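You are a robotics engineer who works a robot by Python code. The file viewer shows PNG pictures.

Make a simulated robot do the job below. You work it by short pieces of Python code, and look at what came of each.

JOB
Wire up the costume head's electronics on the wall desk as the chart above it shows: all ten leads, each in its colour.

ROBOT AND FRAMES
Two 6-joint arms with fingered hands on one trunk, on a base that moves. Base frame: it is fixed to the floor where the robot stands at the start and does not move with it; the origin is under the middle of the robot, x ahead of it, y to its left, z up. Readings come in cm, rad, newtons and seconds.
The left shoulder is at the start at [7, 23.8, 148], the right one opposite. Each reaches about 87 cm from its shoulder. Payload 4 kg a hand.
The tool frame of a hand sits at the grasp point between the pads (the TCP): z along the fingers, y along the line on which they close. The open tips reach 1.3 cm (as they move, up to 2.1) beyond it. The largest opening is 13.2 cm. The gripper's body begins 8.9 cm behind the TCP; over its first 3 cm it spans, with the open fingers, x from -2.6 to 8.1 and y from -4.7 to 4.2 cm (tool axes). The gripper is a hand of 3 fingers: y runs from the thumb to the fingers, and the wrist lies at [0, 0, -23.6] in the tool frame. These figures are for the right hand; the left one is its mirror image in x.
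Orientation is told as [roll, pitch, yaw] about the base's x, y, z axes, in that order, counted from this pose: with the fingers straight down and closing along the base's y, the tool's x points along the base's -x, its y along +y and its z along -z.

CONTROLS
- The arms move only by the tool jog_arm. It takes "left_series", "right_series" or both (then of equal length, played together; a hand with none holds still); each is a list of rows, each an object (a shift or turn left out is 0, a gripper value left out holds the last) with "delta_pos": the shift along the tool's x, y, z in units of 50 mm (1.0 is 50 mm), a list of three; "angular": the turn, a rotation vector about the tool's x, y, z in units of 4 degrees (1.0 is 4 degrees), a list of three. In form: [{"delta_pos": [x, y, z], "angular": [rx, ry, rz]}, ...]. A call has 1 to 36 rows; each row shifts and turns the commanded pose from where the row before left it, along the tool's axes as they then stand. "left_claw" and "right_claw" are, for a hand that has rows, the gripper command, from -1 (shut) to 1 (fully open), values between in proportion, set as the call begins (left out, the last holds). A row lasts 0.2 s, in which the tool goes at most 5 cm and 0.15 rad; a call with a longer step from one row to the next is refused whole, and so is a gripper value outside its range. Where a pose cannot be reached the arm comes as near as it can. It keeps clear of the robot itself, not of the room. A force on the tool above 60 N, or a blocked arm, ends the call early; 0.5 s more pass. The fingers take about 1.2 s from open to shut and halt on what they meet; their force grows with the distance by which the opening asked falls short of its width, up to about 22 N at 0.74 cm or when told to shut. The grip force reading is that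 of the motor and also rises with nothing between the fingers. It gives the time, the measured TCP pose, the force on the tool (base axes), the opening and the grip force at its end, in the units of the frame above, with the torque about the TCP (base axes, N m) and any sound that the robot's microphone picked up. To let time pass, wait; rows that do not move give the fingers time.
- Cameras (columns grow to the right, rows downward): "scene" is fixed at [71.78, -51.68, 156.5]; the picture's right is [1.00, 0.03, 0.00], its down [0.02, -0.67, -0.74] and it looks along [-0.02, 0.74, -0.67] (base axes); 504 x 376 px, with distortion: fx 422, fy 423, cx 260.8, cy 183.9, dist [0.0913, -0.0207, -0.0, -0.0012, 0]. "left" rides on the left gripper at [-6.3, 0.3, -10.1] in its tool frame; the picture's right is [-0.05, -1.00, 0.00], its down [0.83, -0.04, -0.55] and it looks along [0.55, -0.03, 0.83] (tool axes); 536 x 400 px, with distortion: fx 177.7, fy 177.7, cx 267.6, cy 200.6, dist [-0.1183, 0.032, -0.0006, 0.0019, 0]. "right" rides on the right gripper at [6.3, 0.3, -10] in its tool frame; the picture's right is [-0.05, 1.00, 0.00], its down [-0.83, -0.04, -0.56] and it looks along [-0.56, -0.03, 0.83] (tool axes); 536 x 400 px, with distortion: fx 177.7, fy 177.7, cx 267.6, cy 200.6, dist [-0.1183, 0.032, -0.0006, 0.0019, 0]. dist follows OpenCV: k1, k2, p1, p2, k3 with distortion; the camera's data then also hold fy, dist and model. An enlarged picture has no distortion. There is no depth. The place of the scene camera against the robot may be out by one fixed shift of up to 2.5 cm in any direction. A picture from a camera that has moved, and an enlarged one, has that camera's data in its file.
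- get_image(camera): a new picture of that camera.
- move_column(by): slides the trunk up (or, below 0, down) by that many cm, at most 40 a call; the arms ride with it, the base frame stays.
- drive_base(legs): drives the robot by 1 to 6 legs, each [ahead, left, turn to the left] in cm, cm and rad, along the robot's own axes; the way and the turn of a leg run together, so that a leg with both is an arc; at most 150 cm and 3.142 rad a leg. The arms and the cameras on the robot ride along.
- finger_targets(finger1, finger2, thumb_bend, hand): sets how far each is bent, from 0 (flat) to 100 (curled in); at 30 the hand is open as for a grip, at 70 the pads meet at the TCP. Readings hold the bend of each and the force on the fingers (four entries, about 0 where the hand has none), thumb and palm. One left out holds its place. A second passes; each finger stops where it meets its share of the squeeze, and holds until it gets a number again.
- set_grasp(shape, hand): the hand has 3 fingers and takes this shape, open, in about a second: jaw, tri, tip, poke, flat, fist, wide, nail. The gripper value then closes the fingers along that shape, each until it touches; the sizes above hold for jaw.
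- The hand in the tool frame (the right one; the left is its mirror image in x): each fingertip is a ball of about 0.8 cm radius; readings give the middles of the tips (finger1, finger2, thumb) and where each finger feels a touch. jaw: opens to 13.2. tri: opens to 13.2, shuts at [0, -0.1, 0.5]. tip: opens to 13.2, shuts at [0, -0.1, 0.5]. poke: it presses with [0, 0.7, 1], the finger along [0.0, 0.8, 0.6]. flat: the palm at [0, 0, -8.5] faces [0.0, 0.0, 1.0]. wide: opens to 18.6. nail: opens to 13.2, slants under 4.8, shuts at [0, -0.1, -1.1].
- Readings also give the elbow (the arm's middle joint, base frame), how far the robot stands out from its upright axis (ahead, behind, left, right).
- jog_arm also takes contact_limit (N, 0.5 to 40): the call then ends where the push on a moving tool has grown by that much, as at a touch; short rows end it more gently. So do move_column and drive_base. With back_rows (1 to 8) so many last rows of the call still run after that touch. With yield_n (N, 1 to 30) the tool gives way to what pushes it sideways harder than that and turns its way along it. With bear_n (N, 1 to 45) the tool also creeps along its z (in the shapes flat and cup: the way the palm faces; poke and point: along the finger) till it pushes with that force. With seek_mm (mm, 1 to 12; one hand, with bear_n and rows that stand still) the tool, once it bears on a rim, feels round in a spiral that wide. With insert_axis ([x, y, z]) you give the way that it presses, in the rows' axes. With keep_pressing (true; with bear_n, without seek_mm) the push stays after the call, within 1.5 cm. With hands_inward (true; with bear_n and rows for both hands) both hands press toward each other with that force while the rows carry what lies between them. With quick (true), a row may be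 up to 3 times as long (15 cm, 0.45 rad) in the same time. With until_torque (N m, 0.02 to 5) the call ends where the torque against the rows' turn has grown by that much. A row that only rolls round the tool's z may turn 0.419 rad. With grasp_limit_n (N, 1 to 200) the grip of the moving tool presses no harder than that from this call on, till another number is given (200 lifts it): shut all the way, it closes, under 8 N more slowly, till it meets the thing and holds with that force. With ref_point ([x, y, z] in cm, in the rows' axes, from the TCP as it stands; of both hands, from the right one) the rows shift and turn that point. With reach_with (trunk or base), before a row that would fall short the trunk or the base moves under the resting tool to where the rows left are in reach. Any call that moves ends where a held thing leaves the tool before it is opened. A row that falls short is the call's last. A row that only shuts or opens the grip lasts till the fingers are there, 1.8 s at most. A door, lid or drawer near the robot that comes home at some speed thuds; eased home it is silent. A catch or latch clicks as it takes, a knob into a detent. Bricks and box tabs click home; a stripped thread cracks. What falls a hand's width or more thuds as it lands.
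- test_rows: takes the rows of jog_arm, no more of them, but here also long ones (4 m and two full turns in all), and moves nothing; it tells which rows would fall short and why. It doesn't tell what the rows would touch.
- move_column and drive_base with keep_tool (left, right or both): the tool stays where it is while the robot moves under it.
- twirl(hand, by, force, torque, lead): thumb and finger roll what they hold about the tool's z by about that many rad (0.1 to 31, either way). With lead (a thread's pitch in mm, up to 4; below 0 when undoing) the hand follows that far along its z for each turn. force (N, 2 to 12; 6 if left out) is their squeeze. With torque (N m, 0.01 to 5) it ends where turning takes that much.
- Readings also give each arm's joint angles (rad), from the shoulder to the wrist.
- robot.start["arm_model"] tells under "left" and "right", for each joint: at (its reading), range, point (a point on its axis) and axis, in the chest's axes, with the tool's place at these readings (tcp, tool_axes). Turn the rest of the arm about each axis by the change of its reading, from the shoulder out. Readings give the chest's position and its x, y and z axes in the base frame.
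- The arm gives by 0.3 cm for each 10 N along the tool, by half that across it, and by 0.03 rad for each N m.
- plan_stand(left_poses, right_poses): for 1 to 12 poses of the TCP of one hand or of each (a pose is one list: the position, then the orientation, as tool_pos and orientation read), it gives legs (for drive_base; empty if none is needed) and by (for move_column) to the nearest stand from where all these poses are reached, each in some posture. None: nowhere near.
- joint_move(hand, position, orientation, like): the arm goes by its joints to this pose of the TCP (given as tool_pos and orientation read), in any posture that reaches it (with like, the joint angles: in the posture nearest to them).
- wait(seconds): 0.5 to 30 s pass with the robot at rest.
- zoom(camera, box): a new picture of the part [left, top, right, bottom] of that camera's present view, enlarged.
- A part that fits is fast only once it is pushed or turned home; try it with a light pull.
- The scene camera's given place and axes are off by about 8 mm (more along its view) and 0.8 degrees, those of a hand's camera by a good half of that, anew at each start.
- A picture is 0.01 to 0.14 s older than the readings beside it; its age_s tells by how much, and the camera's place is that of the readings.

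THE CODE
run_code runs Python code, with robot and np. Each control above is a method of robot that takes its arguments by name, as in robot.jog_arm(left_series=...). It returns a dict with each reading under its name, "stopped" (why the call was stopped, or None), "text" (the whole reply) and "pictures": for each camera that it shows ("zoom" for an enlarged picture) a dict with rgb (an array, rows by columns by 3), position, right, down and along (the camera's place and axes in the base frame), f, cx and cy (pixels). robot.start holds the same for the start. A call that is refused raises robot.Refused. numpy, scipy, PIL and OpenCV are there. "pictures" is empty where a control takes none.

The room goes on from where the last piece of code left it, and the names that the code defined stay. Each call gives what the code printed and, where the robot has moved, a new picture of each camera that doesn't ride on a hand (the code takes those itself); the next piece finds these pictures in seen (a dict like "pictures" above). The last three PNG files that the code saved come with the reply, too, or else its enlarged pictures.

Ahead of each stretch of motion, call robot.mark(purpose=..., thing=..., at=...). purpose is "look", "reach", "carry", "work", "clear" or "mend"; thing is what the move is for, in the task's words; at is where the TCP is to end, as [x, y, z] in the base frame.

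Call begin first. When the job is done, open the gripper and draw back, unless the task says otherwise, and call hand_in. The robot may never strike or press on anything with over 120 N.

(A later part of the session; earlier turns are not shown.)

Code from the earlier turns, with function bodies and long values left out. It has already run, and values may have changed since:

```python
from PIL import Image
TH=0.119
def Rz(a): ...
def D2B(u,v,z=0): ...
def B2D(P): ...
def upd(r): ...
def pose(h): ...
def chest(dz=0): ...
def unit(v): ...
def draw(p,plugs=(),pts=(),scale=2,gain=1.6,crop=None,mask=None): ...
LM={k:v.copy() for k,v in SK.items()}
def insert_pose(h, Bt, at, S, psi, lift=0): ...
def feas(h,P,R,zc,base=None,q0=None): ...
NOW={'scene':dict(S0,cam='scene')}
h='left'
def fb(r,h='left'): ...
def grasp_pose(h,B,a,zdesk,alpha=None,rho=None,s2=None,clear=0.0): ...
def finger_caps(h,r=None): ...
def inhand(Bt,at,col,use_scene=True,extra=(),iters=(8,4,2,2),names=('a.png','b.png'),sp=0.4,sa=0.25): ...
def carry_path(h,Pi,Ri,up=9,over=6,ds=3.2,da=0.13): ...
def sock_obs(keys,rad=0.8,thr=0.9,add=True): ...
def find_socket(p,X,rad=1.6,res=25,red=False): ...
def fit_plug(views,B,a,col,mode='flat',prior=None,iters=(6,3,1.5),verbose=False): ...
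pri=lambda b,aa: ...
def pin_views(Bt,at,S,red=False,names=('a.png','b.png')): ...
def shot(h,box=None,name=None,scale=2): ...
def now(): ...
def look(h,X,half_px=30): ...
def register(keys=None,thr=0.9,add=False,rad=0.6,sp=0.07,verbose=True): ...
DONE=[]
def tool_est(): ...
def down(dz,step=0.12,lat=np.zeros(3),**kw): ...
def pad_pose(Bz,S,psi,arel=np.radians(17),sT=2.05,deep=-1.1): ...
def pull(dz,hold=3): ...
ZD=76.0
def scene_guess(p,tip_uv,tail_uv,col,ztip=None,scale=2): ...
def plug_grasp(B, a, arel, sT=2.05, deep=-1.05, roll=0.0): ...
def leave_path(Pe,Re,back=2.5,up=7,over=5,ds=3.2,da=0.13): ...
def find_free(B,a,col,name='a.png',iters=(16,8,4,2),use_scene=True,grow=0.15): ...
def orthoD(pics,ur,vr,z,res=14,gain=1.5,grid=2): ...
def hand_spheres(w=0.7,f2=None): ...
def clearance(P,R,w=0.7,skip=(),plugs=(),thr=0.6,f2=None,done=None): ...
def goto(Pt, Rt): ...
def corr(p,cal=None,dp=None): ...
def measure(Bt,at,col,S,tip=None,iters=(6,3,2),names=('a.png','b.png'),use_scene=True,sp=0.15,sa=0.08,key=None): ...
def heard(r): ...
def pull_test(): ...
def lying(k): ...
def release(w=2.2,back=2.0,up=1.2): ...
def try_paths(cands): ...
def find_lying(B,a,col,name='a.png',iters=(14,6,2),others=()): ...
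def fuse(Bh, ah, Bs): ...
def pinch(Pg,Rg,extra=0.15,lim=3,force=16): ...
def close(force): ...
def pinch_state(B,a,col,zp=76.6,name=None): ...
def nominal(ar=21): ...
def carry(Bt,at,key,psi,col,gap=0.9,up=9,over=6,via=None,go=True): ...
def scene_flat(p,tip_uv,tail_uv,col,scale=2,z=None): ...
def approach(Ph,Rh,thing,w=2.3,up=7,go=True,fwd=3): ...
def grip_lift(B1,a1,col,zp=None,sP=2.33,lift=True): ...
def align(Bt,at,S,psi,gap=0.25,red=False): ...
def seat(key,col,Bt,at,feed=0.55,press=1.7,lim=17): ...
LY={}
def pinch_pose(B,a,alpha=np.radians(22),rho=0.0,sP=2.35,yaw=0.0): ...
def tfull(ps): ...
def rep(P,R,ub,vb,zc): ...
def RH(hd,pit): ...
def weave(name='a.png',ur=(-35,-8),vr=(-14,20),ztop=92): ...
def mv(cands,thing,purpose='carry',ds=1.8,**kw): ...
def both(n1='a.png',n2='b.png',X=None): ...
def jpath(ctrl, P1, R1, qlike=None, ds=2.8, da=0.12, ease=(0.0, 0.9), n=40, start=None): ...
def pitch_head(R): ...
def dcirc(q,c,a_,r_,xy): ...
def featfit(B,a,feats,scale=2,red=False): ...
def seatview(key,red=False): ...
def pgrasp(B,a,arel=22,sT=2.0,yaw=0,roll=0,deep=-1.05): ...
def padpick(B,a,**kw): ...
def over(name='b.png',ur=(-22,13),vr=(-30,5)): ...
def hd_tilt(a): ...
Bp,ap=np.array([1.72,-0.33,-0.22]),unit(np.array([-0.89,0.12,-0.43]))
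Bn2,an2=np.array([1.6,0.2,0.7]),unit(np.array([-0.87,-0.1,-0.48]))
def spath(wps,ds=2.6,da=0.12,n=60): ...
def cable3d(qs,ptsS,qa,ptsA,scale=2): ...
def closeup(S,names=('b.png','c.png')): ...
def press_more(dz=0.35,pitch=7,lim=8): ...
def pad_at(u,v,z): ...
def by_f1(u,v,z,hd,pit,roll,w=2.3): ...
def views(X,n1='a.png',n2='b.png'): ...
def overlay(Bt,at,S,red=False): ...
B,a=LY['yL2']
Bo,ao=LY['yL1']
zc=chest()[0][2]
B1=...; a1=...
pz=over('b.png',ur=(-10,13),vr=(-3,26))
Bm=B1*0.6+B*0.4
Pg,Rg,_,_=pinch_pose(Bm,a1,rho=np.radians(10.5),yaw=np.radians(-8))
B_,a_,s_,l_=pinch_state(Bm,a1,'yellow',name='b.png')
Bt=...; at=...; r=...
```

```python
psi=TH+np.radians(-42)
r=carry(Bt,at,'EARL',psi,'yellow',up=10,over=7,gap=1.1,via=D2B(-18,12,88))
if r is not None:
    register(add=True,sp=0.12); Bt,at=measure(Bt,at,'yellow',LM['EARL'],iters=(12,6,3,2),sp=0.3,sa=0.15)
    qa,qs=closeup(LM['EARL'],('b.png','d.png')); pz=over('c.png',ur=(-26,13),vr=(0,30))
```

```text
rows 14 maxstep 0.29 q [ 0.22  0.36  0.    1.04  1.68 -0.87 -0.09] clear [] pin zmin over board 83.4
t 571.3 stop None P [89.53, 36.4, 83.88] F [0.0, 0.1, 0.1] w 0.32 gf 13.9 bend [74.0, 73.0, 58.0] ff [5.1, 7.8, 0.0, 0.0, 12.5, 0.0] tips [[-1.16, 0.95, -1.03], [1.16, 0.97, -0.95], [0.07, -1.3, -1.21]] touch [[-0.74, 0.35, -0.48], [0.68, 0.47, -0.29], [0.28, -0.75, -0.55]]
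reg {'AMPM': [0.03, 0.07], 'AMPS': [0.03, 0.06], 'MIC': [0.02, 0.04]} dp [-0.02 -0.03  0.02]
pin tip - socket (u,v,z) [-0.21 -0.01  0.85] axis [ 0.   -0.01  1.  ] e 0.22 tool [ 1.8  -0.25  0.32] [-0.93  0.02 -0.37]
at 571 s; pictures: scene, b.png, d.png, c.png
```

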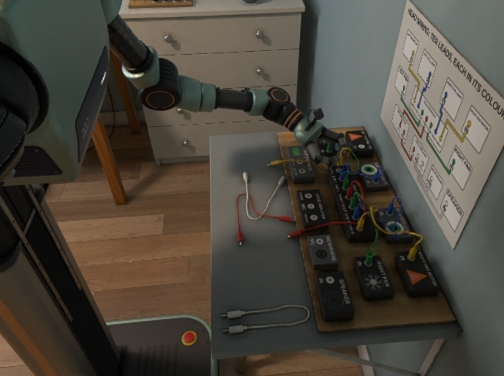

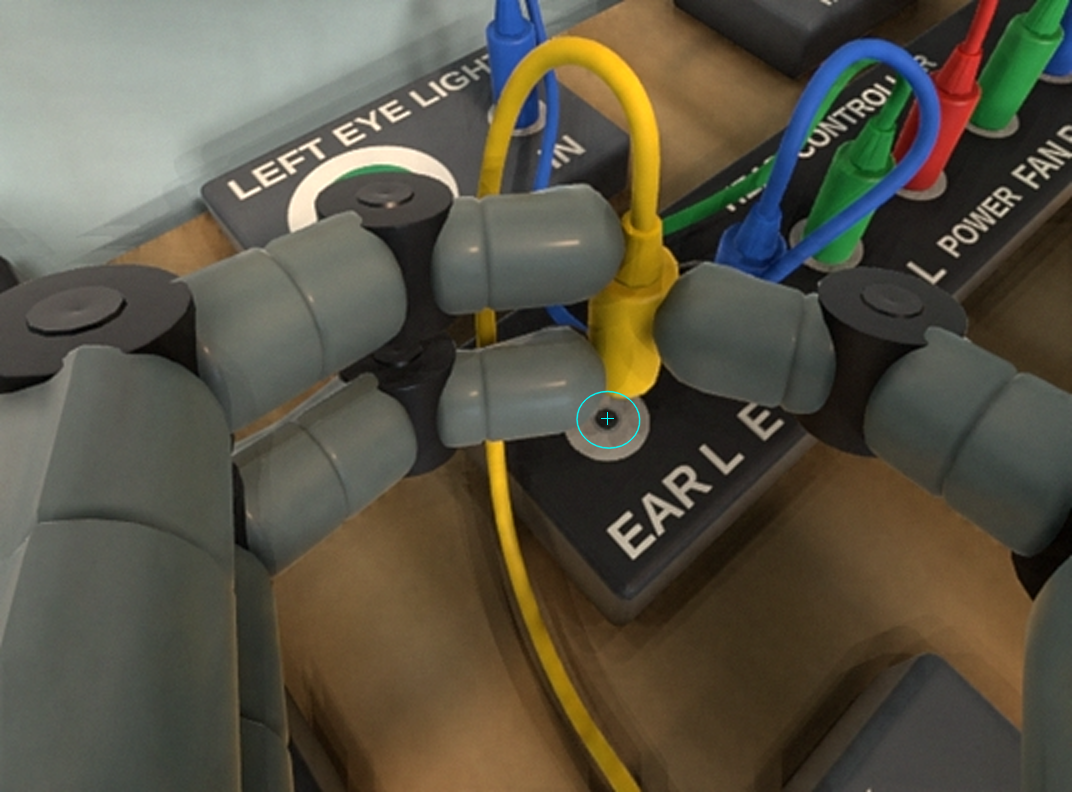

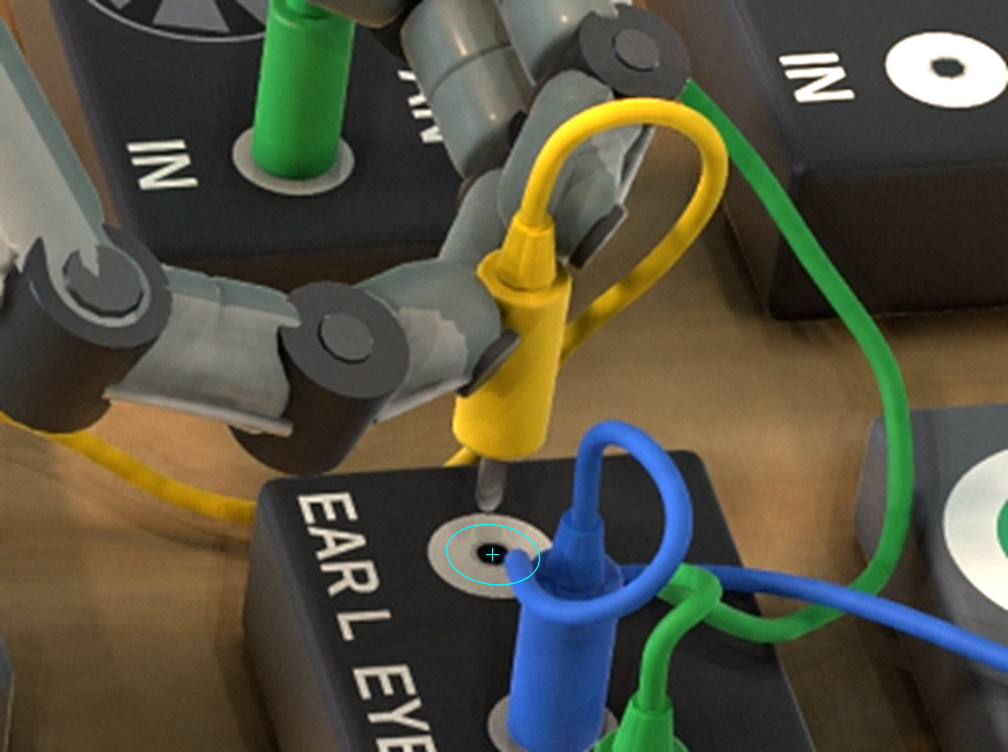

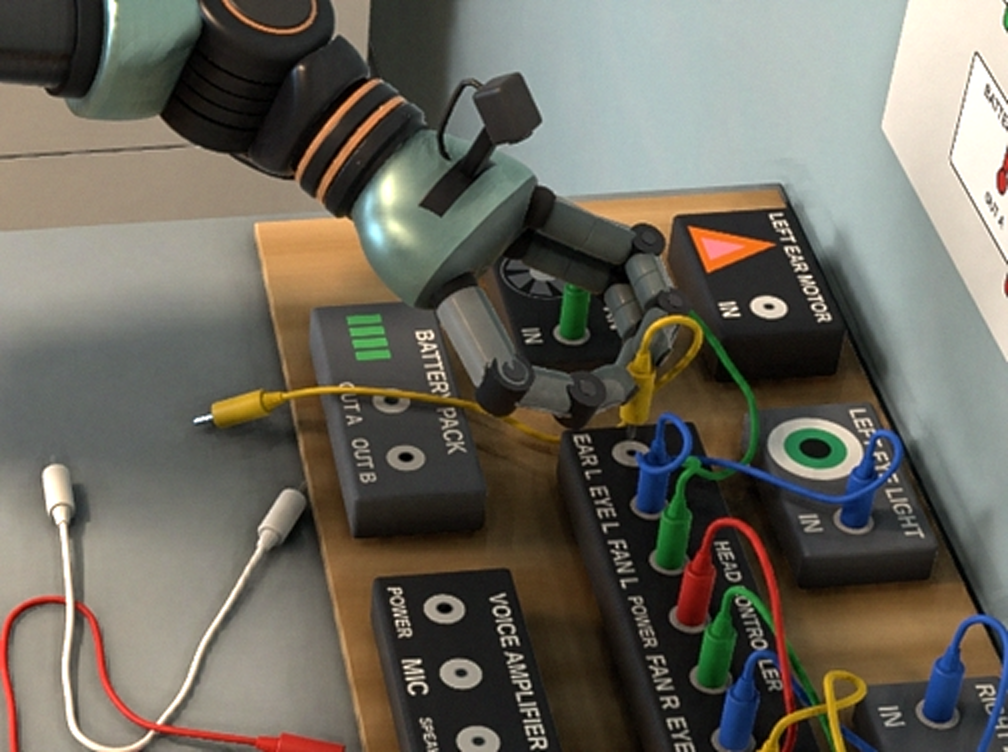

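```python
print(clearance(*insert_pose(h,Bt,at,LM['EARL'],psi),0.7))
r=align(Bt,at,NOW['S'],psi,gap=0.28); fb(r)
register(sp=0.12); Bt,at=measure(Bt,at,'yellow',LM['EARL'],iters=(6,3,2))
```

```text
{'ctl': 0.23}
t 572.1 stop None P [89.83, 36.48, 83.22] F [0.6, 0.2, -1.1] w 0.32 gf 14.0 bend [74.0, 73.0, 58.0] ff [5.0, 7.8, 0.1, 0.0, 12.5, 0.1] tips [[-1.16, 0.95, -1.03], [1.16, 0.97, -0.95], [0.07, -1.3, -1.21]] touch [[-0.79, 0.33, -0.32], [0.69, 0.47, -0.32], [0.32, -0.77, -0.44]]
reg {'AMPM': [0.02, 0.12], 'AMPS': [0.02, 0.13], 'LEAR': [-0.03, 0.05], 'MIC': [0.01, 0.13]} dp [-0.01 -0.06  0.03]
pin tip - socket (u,v,z) [ 0.02 -0.06  0.35] axis [-0.    0.01  1.  ] e 0.28 tool [ 1.74 -0.29  0.22] [-0.93  0.03 -0.38]
at 572 s; pictures: scene, a.png
```

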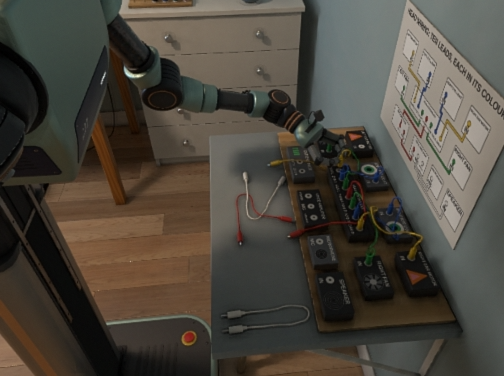

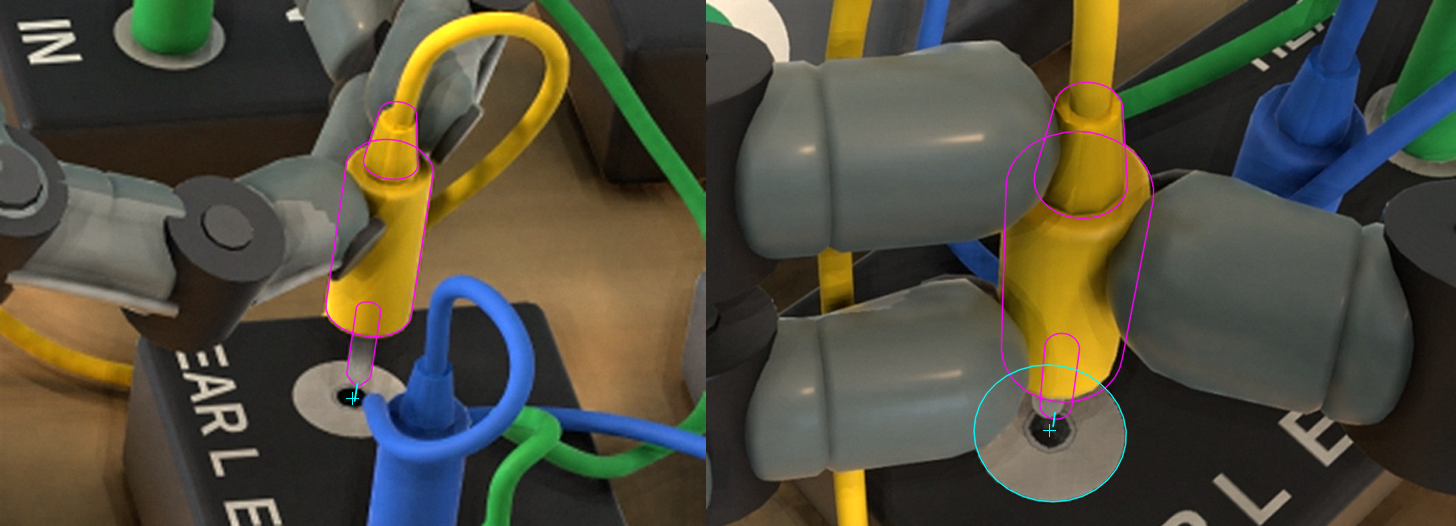

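```python
ok=seat('EARL','yellow',Bt,at); print(ok)
if ok: pull_test(); DONE.append('EARL')
seatview('EARL')
if ok:
    release(w=2.3,back=2.2,up=1.5)
    pz=look('scene',[D2B(-23,13,76),D2B(-23,23,76),D2B(-10,13,80),D2B(-10,23,80)],3); Image.fromarray(draw(corr(pz),gain=2,scale=2)).save('b.png')
```

```text
feed: depth 0.08 [0.5, -1.1, 0.4] True []
STOPPED EARLY
False
at 574 s; pictures: scene, a.png
```

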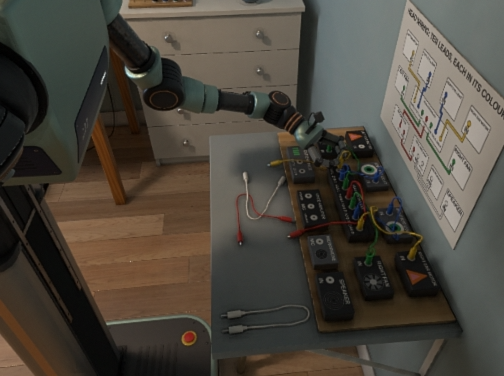

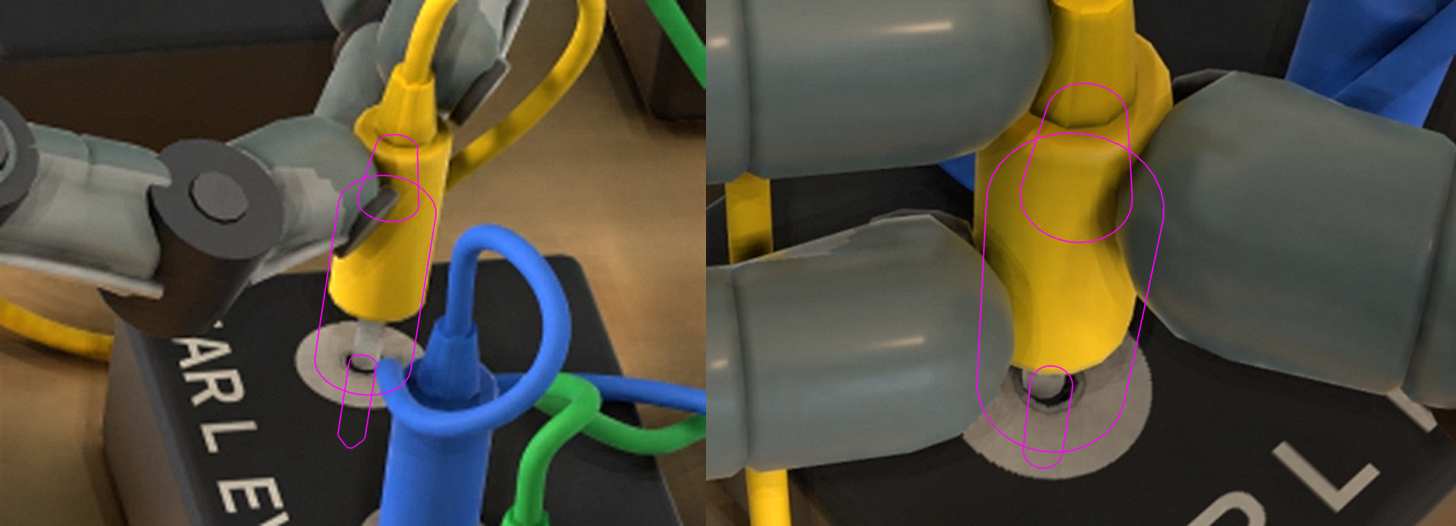

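```python
R=pose(h)[1]; y=Rz(-TH)@unit(R[:,1]*[1,1,0]); NOW['d']=np.array([y[0]*0.06,y[1]*0.06,-0.05])
ok=seat('EARL','yellow',Bt,at,feed=0.55); print(ok)
if ok: pull_test(); DONE.append('EARL')
seatview('EARL')
if ok:
    release(w=2.3,back=2.2,up=1.5)
    pz=look('scene',[D2B(-23,13,76),D2B(-23,23,76),D2B(-10,13,80),D2B(-10,23,80)],3); Image.fromarray(draw(corr(pz),gain=2,scale=2)).save('b.png')
```

```text
feed: depth 0.44 [-0.1, -1.1, 2.6] False []
t 577.4 stop None P [89.87, 36.41, 81.42] F [-3.3, -0.3, 14.4] w 0.32 gf 22.0 bend [74.0, 74.0, 58.0] ff [10.2, 12.0, 0.0, 0.0, 23.7, 0.0] tips [[-1.23, 0.81, -1.0], [1.22, 0.88, -1.08], [0.02, -1.31, -1.19]] touch [[-0.75, 0.26, -0.44], [0.66, 0.48, -0.3], [0.44, -0.73, -0.47]]
  >> ['heard: snap']
depth 1.42
True
pull F -4.5 moved 0.10 []
release None [1.0, -1.2, 0.2] [0.1, 0.0, 0.0, 0.1, 0.0, 0.1] []
at 584 s; pictures: scene, a.png, b.png
```

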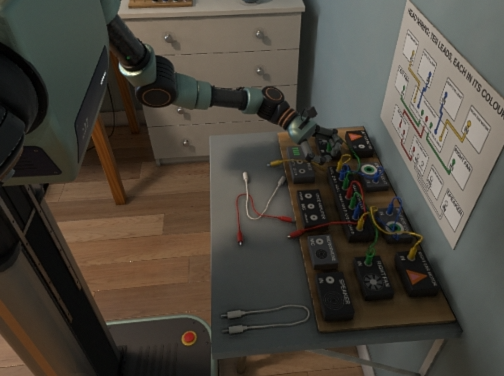

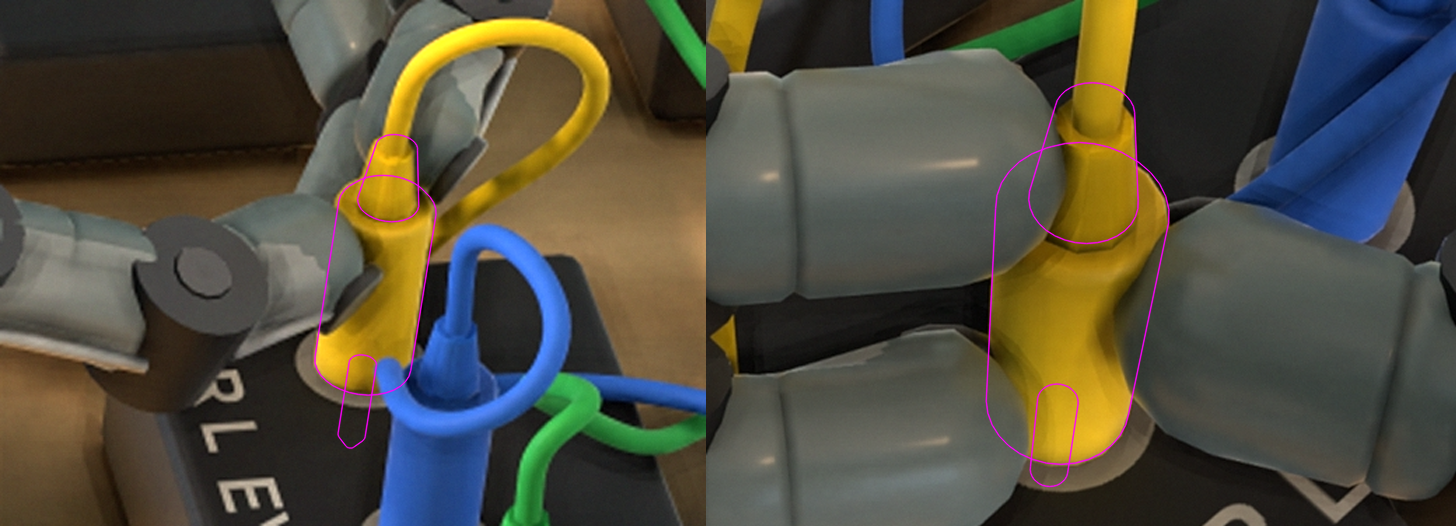

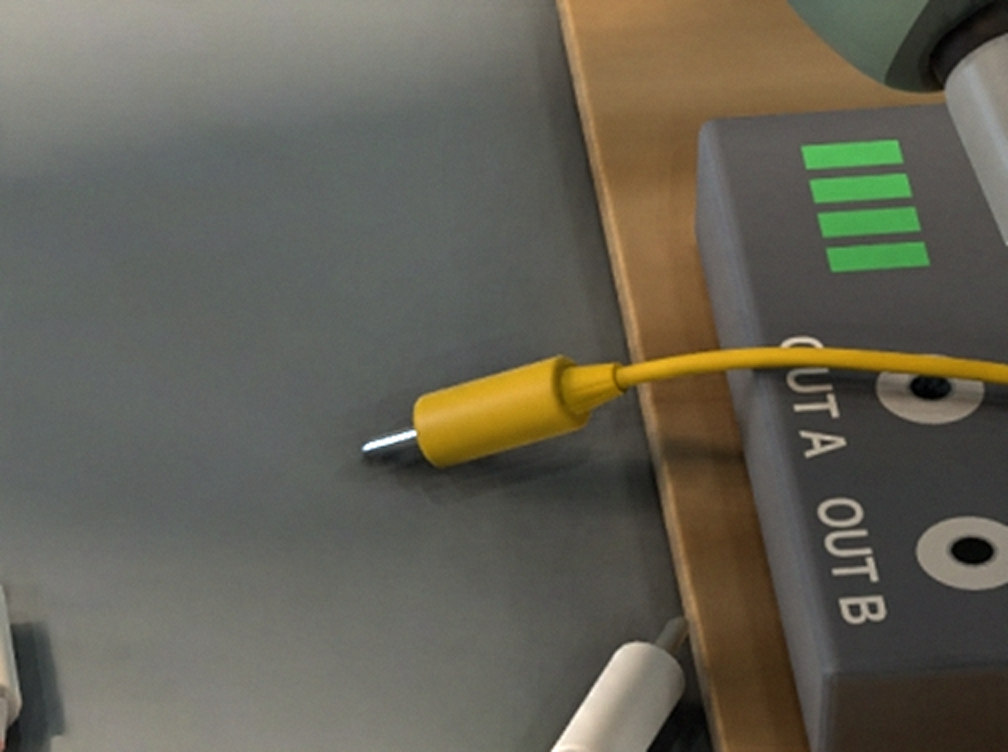

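```python
sols=scene_guess(pz,(362,450),(623,376),'yellow',ztip=ZD+0.1)
for B,a in sols: print(B2D(B),hd_tilt(a))
B,a=sols[0]; Pg,Rg=pgrasp(B,a,yaw=2); c=clearance(Pg,Rg,2.3,thr=1,plugs=[('w',LY['wf'])]); print(c)
if min(c.values())>0.2:
    r=approach(Pg+[0,0,3.0],Rg,'yellow lead, other plug',up=7,fwd=3)
    if r is not None: B,a=find_free(B,a,'yellow',iters=(12,6,3,2))
```

```text
[-17.58  18.55  76.8 ] (-20.8, 30.0)
[-17.43  19.52  75.99] (22.8, -4.7)
{'bat': 0.09, 'board': 0.65, 'desk': 0.85}
at 584 s; pictures: none, as the robot has not moved
```

```python
Pg,Rg=pgrasp(B,a,yaw=8,roll=3); c=clearance(Pg,Rg,2.3,thr=1,plugs=[('w',LY['wf'])]); print(c)
if min(c.values())>0.2:
    r=approach(Pg+[0,0,3.0],Rg,'yellow lead, other plug',up=7,fwd=3)
    if r is not None: B,a=find_free(B,a,'yellow',iters=(12,6,3,2))
```

```text
{'bat': 0.59, 'board': 0.75, 'desk': 0.92}
rows 10 maxstep 0.31 clear []
t 586.5 stop None P [72.53, 41.71, 79.65] F [0.0, 0.3, 0.6] w 2.37 gf 0.2 bend [69.0, 68.0, 52.0] ff [0.0, 0.1, 0.0, 0.0, 0.0, 0.0] tips [[-1.22, 1.94, -1.06], [1.16, 1.93, -1.15], [0.0, -2.09, -1.18]] touch None
plug [-17.56  18.47  76.82] heading -21.1 tilt 31.2 tip z 76.09 e 0.12
at 586 s; pictures: scene, a.png
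```

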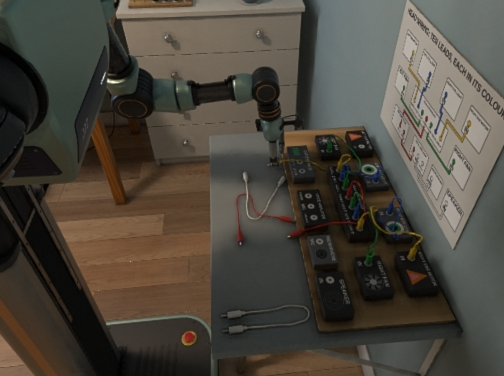

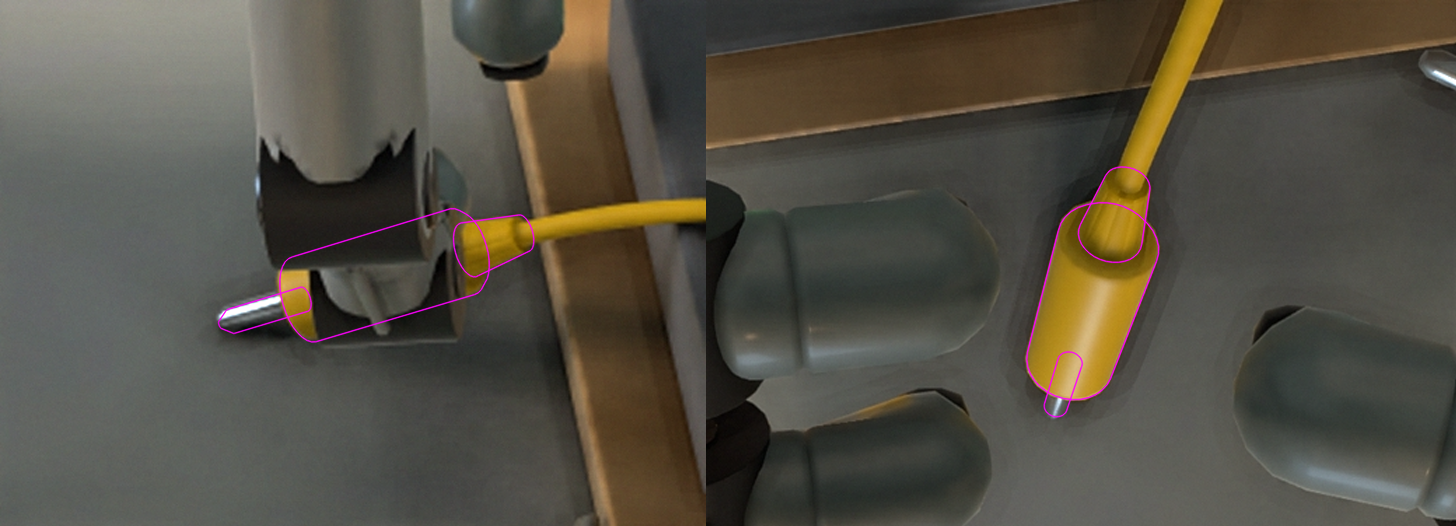

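```python
r=padpick(B,a,yaw=8,roll=3)
if r is not None and r['left_grip_width']>0.25:
    Bf,af=find_free(B,a,'yellow',iters=(8,4,2),name=None); P,R=tool_est(); Bt,at=R.T@(Bf-P),R.T@af; print(Bt,at); psi=TH+np.radians(-19)
    print(clearance(*insert_pose(h,Bt,at,LM['LEAR'],psi),2.3),feas(h,*insert_pose(h,Bt,at,LM['LEAR'],psi,lift=-0.4),chest()[0][2]))
    r=carry(Bt,at,'LEAR',psi,'yellow',up=17,over=13,gap=1.0,via=D2B(-3,16,96))
    if r is not None:
        register(add=True,sp=0.12); Bt,at=measure(Bt,at,'yellow',LM['LEAR'],iters=(12,6,3,2),sp=0.3,sa=0.15)
        pz=over('b.png',ur=(-12,13),vr=(0,30))
```

```text
{'bat': 0.58}
t 588.1 stop None P [72.8, 42.16, 76.8] F [0.2, -0.7, 0.4] w 2.37 gf 0.2 bend [69.0, 68.0, 52.0] ff [0.0, 0.0, 0.1, 0.1, 0.0, 0.1] tips [[-1.22, 1.94, -1.06], [1.16, 1.93, -1.15], [0.0, -2.09, -1.18]] touch None
pose err [0.06 0.33 0.02]
t 589.6 stop None P [72.78, 42.14, 76.81] F [0.12, 0.08, 0.08] w 0.73 gf 8.5 bend [74.0, 74.0, 90.0] ff [2.4, 2.6, 0.0, 0.0, 4.9, 0.0] tips [[-1.19, 1.07, -1.04], [1.23, 0.97, -1.06], [-0.02, -1.33, -1.31]] touch [[-0.96, 0.41, -1.13], [1.15, 0.52, -0.81], [0.01, -0.65, -1.08]]
t 590.4 stop None P [72.78, 42.14, 76.82] F [0.07, -0.3, 0.34] w 0.59 gf 18.7 bend [74.0, 74.0, 90.0] ff [7.1, 8.1, 0.1, 0.1, 15.4, 0.0] tips [[-1.14, 0.86, -1.1], [1.23, 0.97, -1.06], [-0.05, -1.24, -1.27]] touch [[-1.0, 0.41, -1.38], [1.2, 0.44, -0.58], [0.14, -0.52, -0.99]]
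plug [-17.56  18.13  76.91] heading -7.7 tilt 30.6 tip z 76.20 e 0.13
[ 1.76 -0.25 -0.35] [-0.93  0.08 -0.36]
{'LEAR': 0.12, 'pLFAN': -0.16} (array([ 0.69,  0.32,  0.  ,  0.19,  2.09, -0.67, -0.66]), np.float64(0.17553702464597762), np.float64(0.15266834432700233))
rows 13 maxstep 0.4 q [ 0.48  0.34  0.    0.64  1.83 -0.58 -0.25] clear [] pin zmin over board 79.2
t 593.7 stop None P [97.54, 46.74, 83.77] F [-0.5, 0.1, -0.6] w 0.42 gf 21.9 bend [74.0, 74.0, 90.0] ff [9.1, 10.3, 0.0, 0.1, 20.1, 0.0] tips [[-1.14, 0.86, -1.1], [1.23, 0.97, -1.06], [-0.05, -1.24, -1.27]] touch [[-1.02, 0.4, -1.17], [1.15, 0.44, -0.6], [0.06, -0.61, -1.07]]
reg {} dp [0. 0. 0.]
pin tip - socket (u,v,z) [-0.27 -0.19  0.78] axis [-0.    0.01  1.  ] e 0.10 tool [ 1.79 -0.29 -0.27] [-0.93  0.09 -0.37]
at 594 s; pictures: scene, a.png, b.png
```

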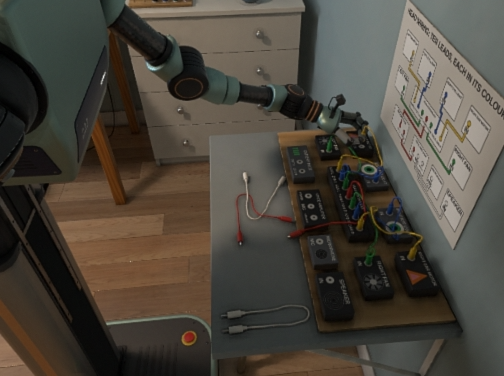

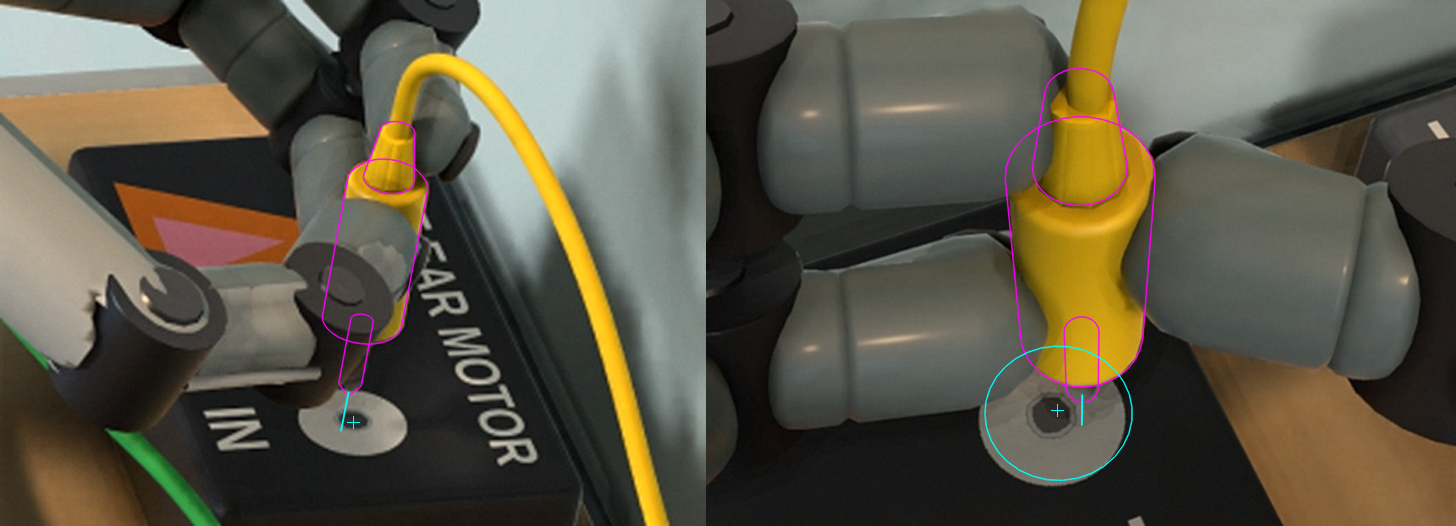

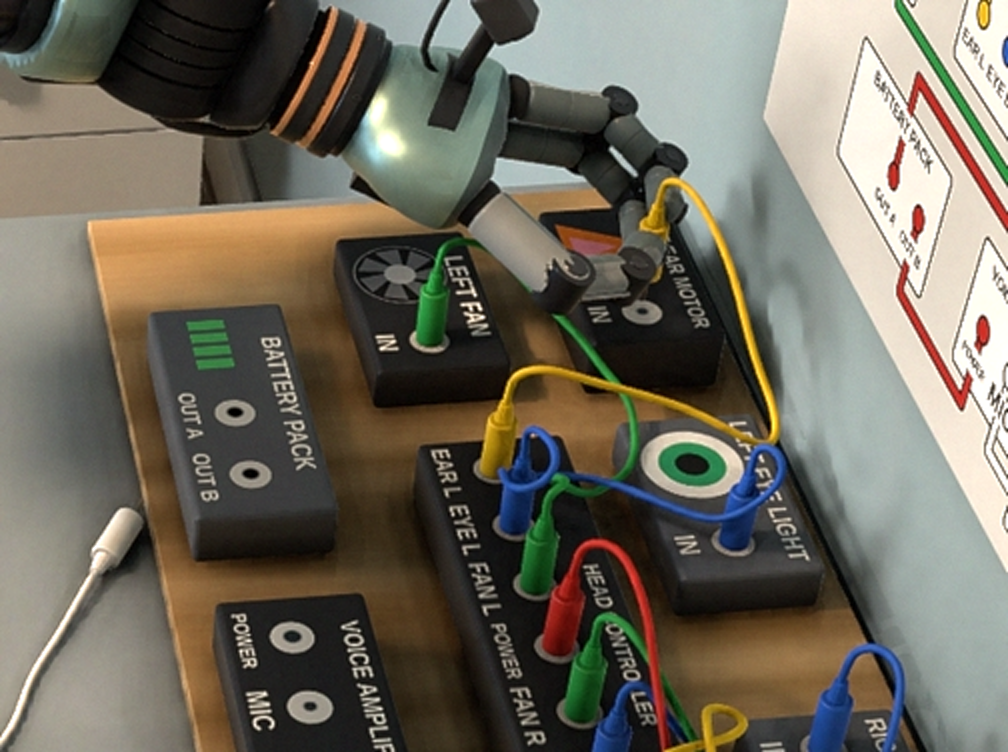

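```python
import inspect
c,C=chest(); print(c, B2D(c))
for psi in (-19,-23,-27,-32,-38):
    for zc in (c[2],c[2]-3):
        Pi,Ri=insert_pose(h,Bt,at,LM['LEAR'],TH+np.radians(psi),lift=-0.5)
        s=feas(h,Pi,Ri,zc)
        Pi,Ri=insert_pose(h,Bt,at,LM['LEAR'],TH+np.radians(psi),lift=0)
        print(psi,round(zc,1),np.round(s[0],2),round(s[1],2),clearance(Pi,Ri,0.7),clearance(Pi,Ri,2.3))
```

```text
[ 31.85   2.26 132.61] [-61.16 -16.46 132.61]
-19 132.6 [ 0.69  0.32  0.    0.19  2.08 -0.67 -0.67] 0.12 {'LEAR': 0.14, 'pLFAN': -0.1} {'LEAR': 0.21, 'pLFAN': -0.1}
-19 129.6 [ 0.47  0.35  0.    0.67  1.8  -0.57 -0.23] 0.0 {'LEAR': 0.14, 'pLFAN': -0.1} {'LEAR': 0.21, 'pLFAN': -0.1}
-23 132.6 [ 0.7   0.33  0.    0.19  2.01 -0.72 -0.63] 0.73 {'LEAR': 0.14, 'pLFAN': 0.21} {'LEAR': 0.21, 'pLFAN': 0.21}
-23 129.6 [ 0.54  0.36  0.    0.54  1.84 -0.68 -0.33] 0.0 {'LEAR': 0.14, 'pLFAN': 0.21} {'LEAR': 0.21, 'pLFAN': 0.21}
-27 132.6 [ 0.71  0.34  0.    0.19  1.95 -0.76 -0.61] 1.37 {'LEAR': 0.14} {'LEAR': 0.21}
-27 129.6 [ 0.68  0.37  0.    0.3   1.89 -0.8  -0.49] 0.0 {'LEAR': 0.14} {'LEAR': 0.21}
-32 132.6 [ 0.72  0.36  0.    0.19  1.88 -0.82 -0.58] 2.21 {'LEAR': 0.14} {'LEAR': 0.21}
-32 129.6 [ 0.75  0.38  0.    0.19  1.85 -0.87 -0.54] 0.81 {'LEAR': 0.14} {'LEAR': 0.21}
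-38 132.6 [ 0.73  0.37  0.    0.19  1.8  -0.88 -0.56] 3.25 {'LEAR': 0.14} {'LEAR': 0.21}
-38 129.6 [ 0.76  0.39  0.    0.19  1.78 -0.93 -0.53] 1.91 {'LEAR': 0.14} {'LEAR': 0.21}
at 594 s; pictures: none, as the robot has not moved
```

```python
robot.mark(purpose='carry',thing='yellow lead, plug to controller L EAR',at=insert_pose(h,Bt,at,LM['LEAR'],TH+np.radians(-25))[0].tolist())
r=upd(robot.move_column(by=-4,keep_tool='left')); fb(r); print(chest()[0])
register(add=False,sp=0.2)
psi=TH+np.radians(-25)
r=align(Bt,at,LM['LEAR'],psi,gap=0.45); fb(r)
register(add=True,sp=0.12)
Bt,at=measure(Bt,at,'yellow',LM['LEAR'],iters=(12,6,3,2),sp=0.3,sa=0.15)
closeup(LM['LEAR'])
```

```text
t 595.0 stop None P [97.54, 46.76, 83.82] F [-0.2, -0.7, -0.1] w 0.42 gf 21.9 bend [74.0, 74.0, 90.0] ff [9.1, 10.3, 0.0, 0.0, 20.1, 0.0] tips [[-1.14, 0.86, -1.1], [1.23, 0.97, -1.06], [-0.05, -1.24, -1.27]] touch [[-1.05, 0.53, -1.3], [1.19, 0.36, -0.58], [0.05, -0.6, -1.01]]
[ 31.94   2.42 128.58]
reg {} dp [0. 0. 0.]
t 596.0 stop None P [97.79, 46.67, 83.36] F [-0.5, -0.1, -0.2] w 0.42 gf 22.1 bend [74.0, 74.0, 90.0] ff [9.1, 10.3, 0.0, 0.1, 20.1, 0.1] tips [[-1.14, 0.86, -1.1], [1.23, 0.97, -1.06], [-0.05, -1.24, -1.27]] touch [[-0.97, 0.47, -1.26], [1.2, 0.46, -0.63], [0.05, -0.61, -0.96]]
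reg {} dp [0. 0. 0.]
pin tip - socket (u,v,z) [-0.02 -0.15  0.43] axis [0.01 0.   1.  ] e 0.15 tool [ 1.74 -0.28 -0.33] [-0.93  0.1  -0.36]
at 596 s; pictures: scene, a.png, b.png, c.png
```

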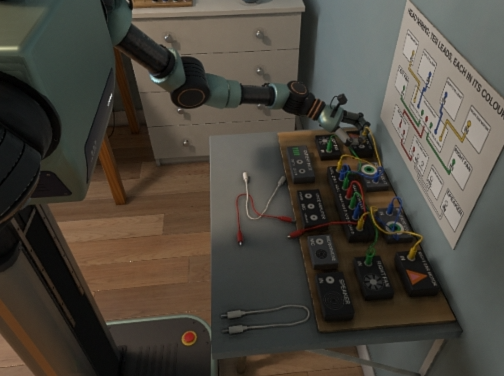

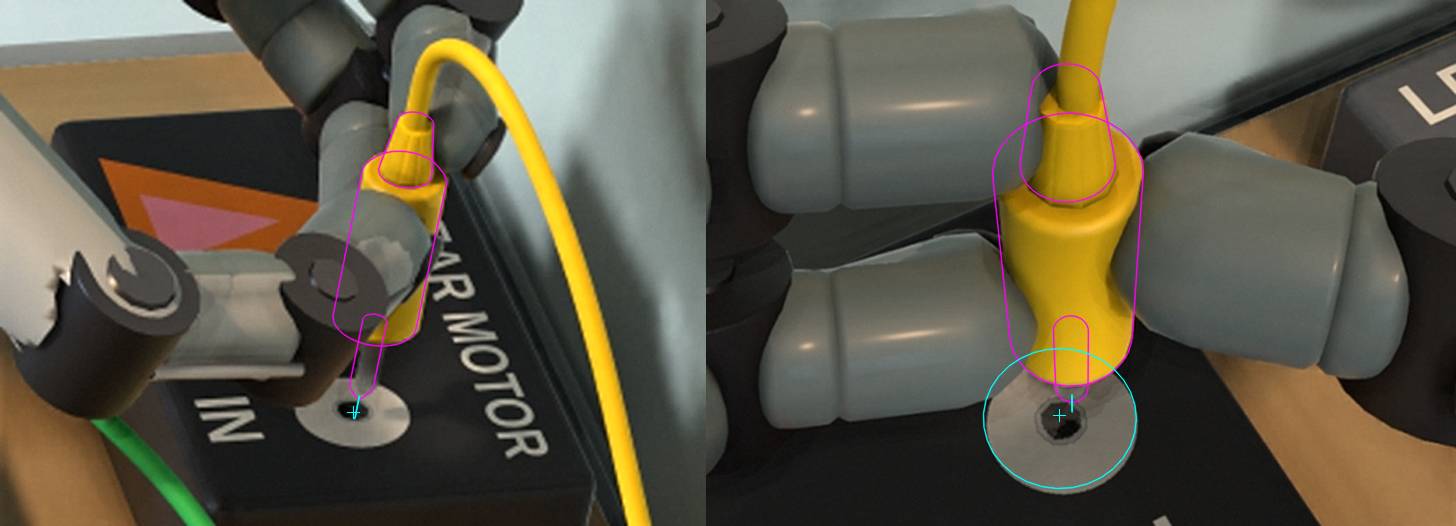

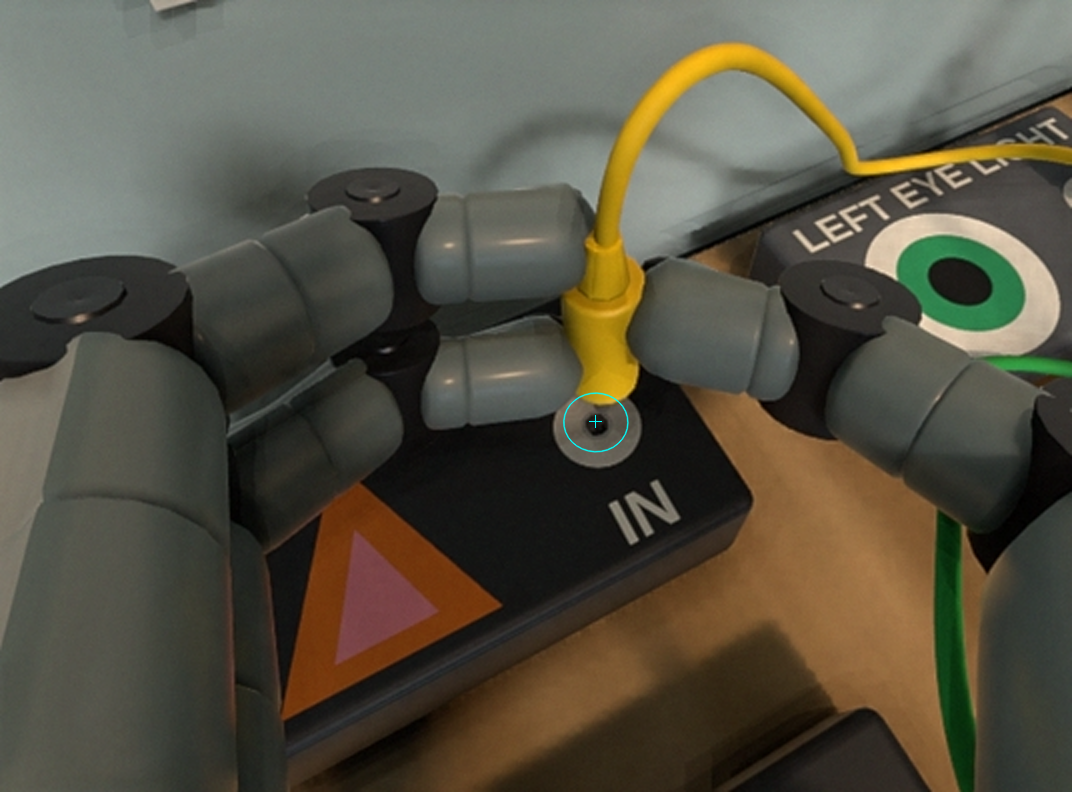

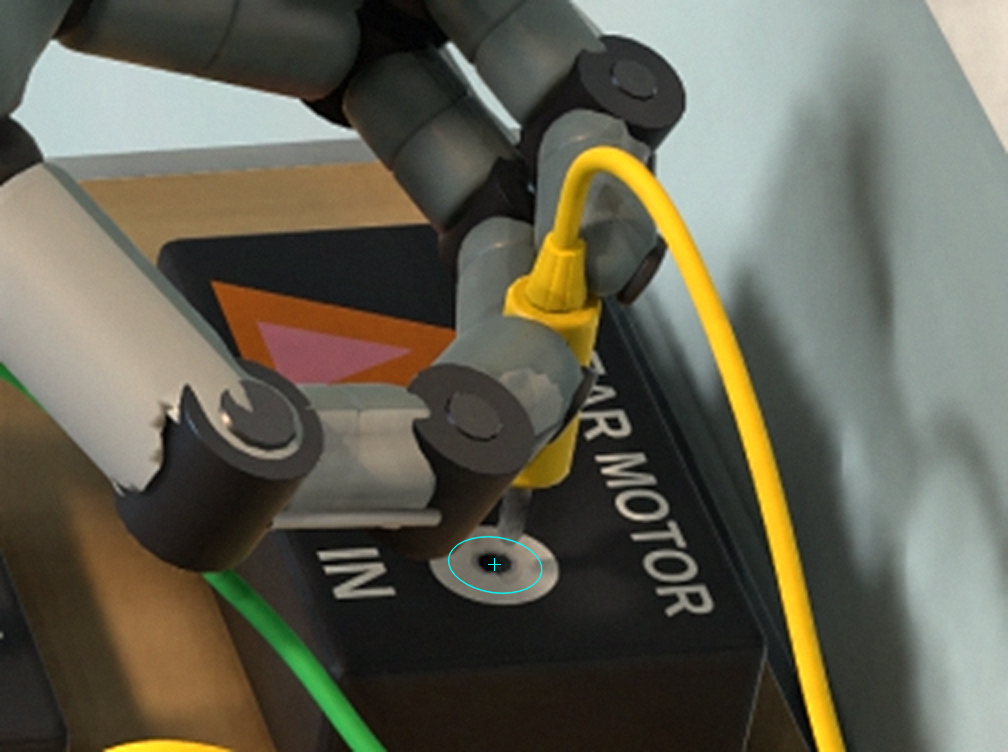

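```python
NOW['d']=np.array([0.05,-0.12,0.43])
ok=seat('LEAR','yellow',Bt,at); print(ok)
if ok:
    F=pull_test()
seatview('LEAR',False)
```

```text
feed: depth 0.35 [-1.1, 0.4, 1.7] False []
t 600.0 stop None P [97.85, 46.84, 81.62] F [-1.5, -1.4, 14.3] w 0.46 gf 22.5 bend [74.0, 74.0, 90.0] ff [10.4, 11.0, 0.1, 0.0, 24.0, 0.0] tips [[-1.14, 0.86, -1.1], [1.25, 0.9, -1.13], [-0.05, -1.24, -1.27]] touch [[-0.99, 0.42, -1.3], [1.21, 0.39, -0.73], [0.12, -0.54, -1.01]]
  >> ['heard: snap']
depth 1.31
True
pull F -2.8 moved 0.06 []
at 602 s; pictures: scene, a.png
```

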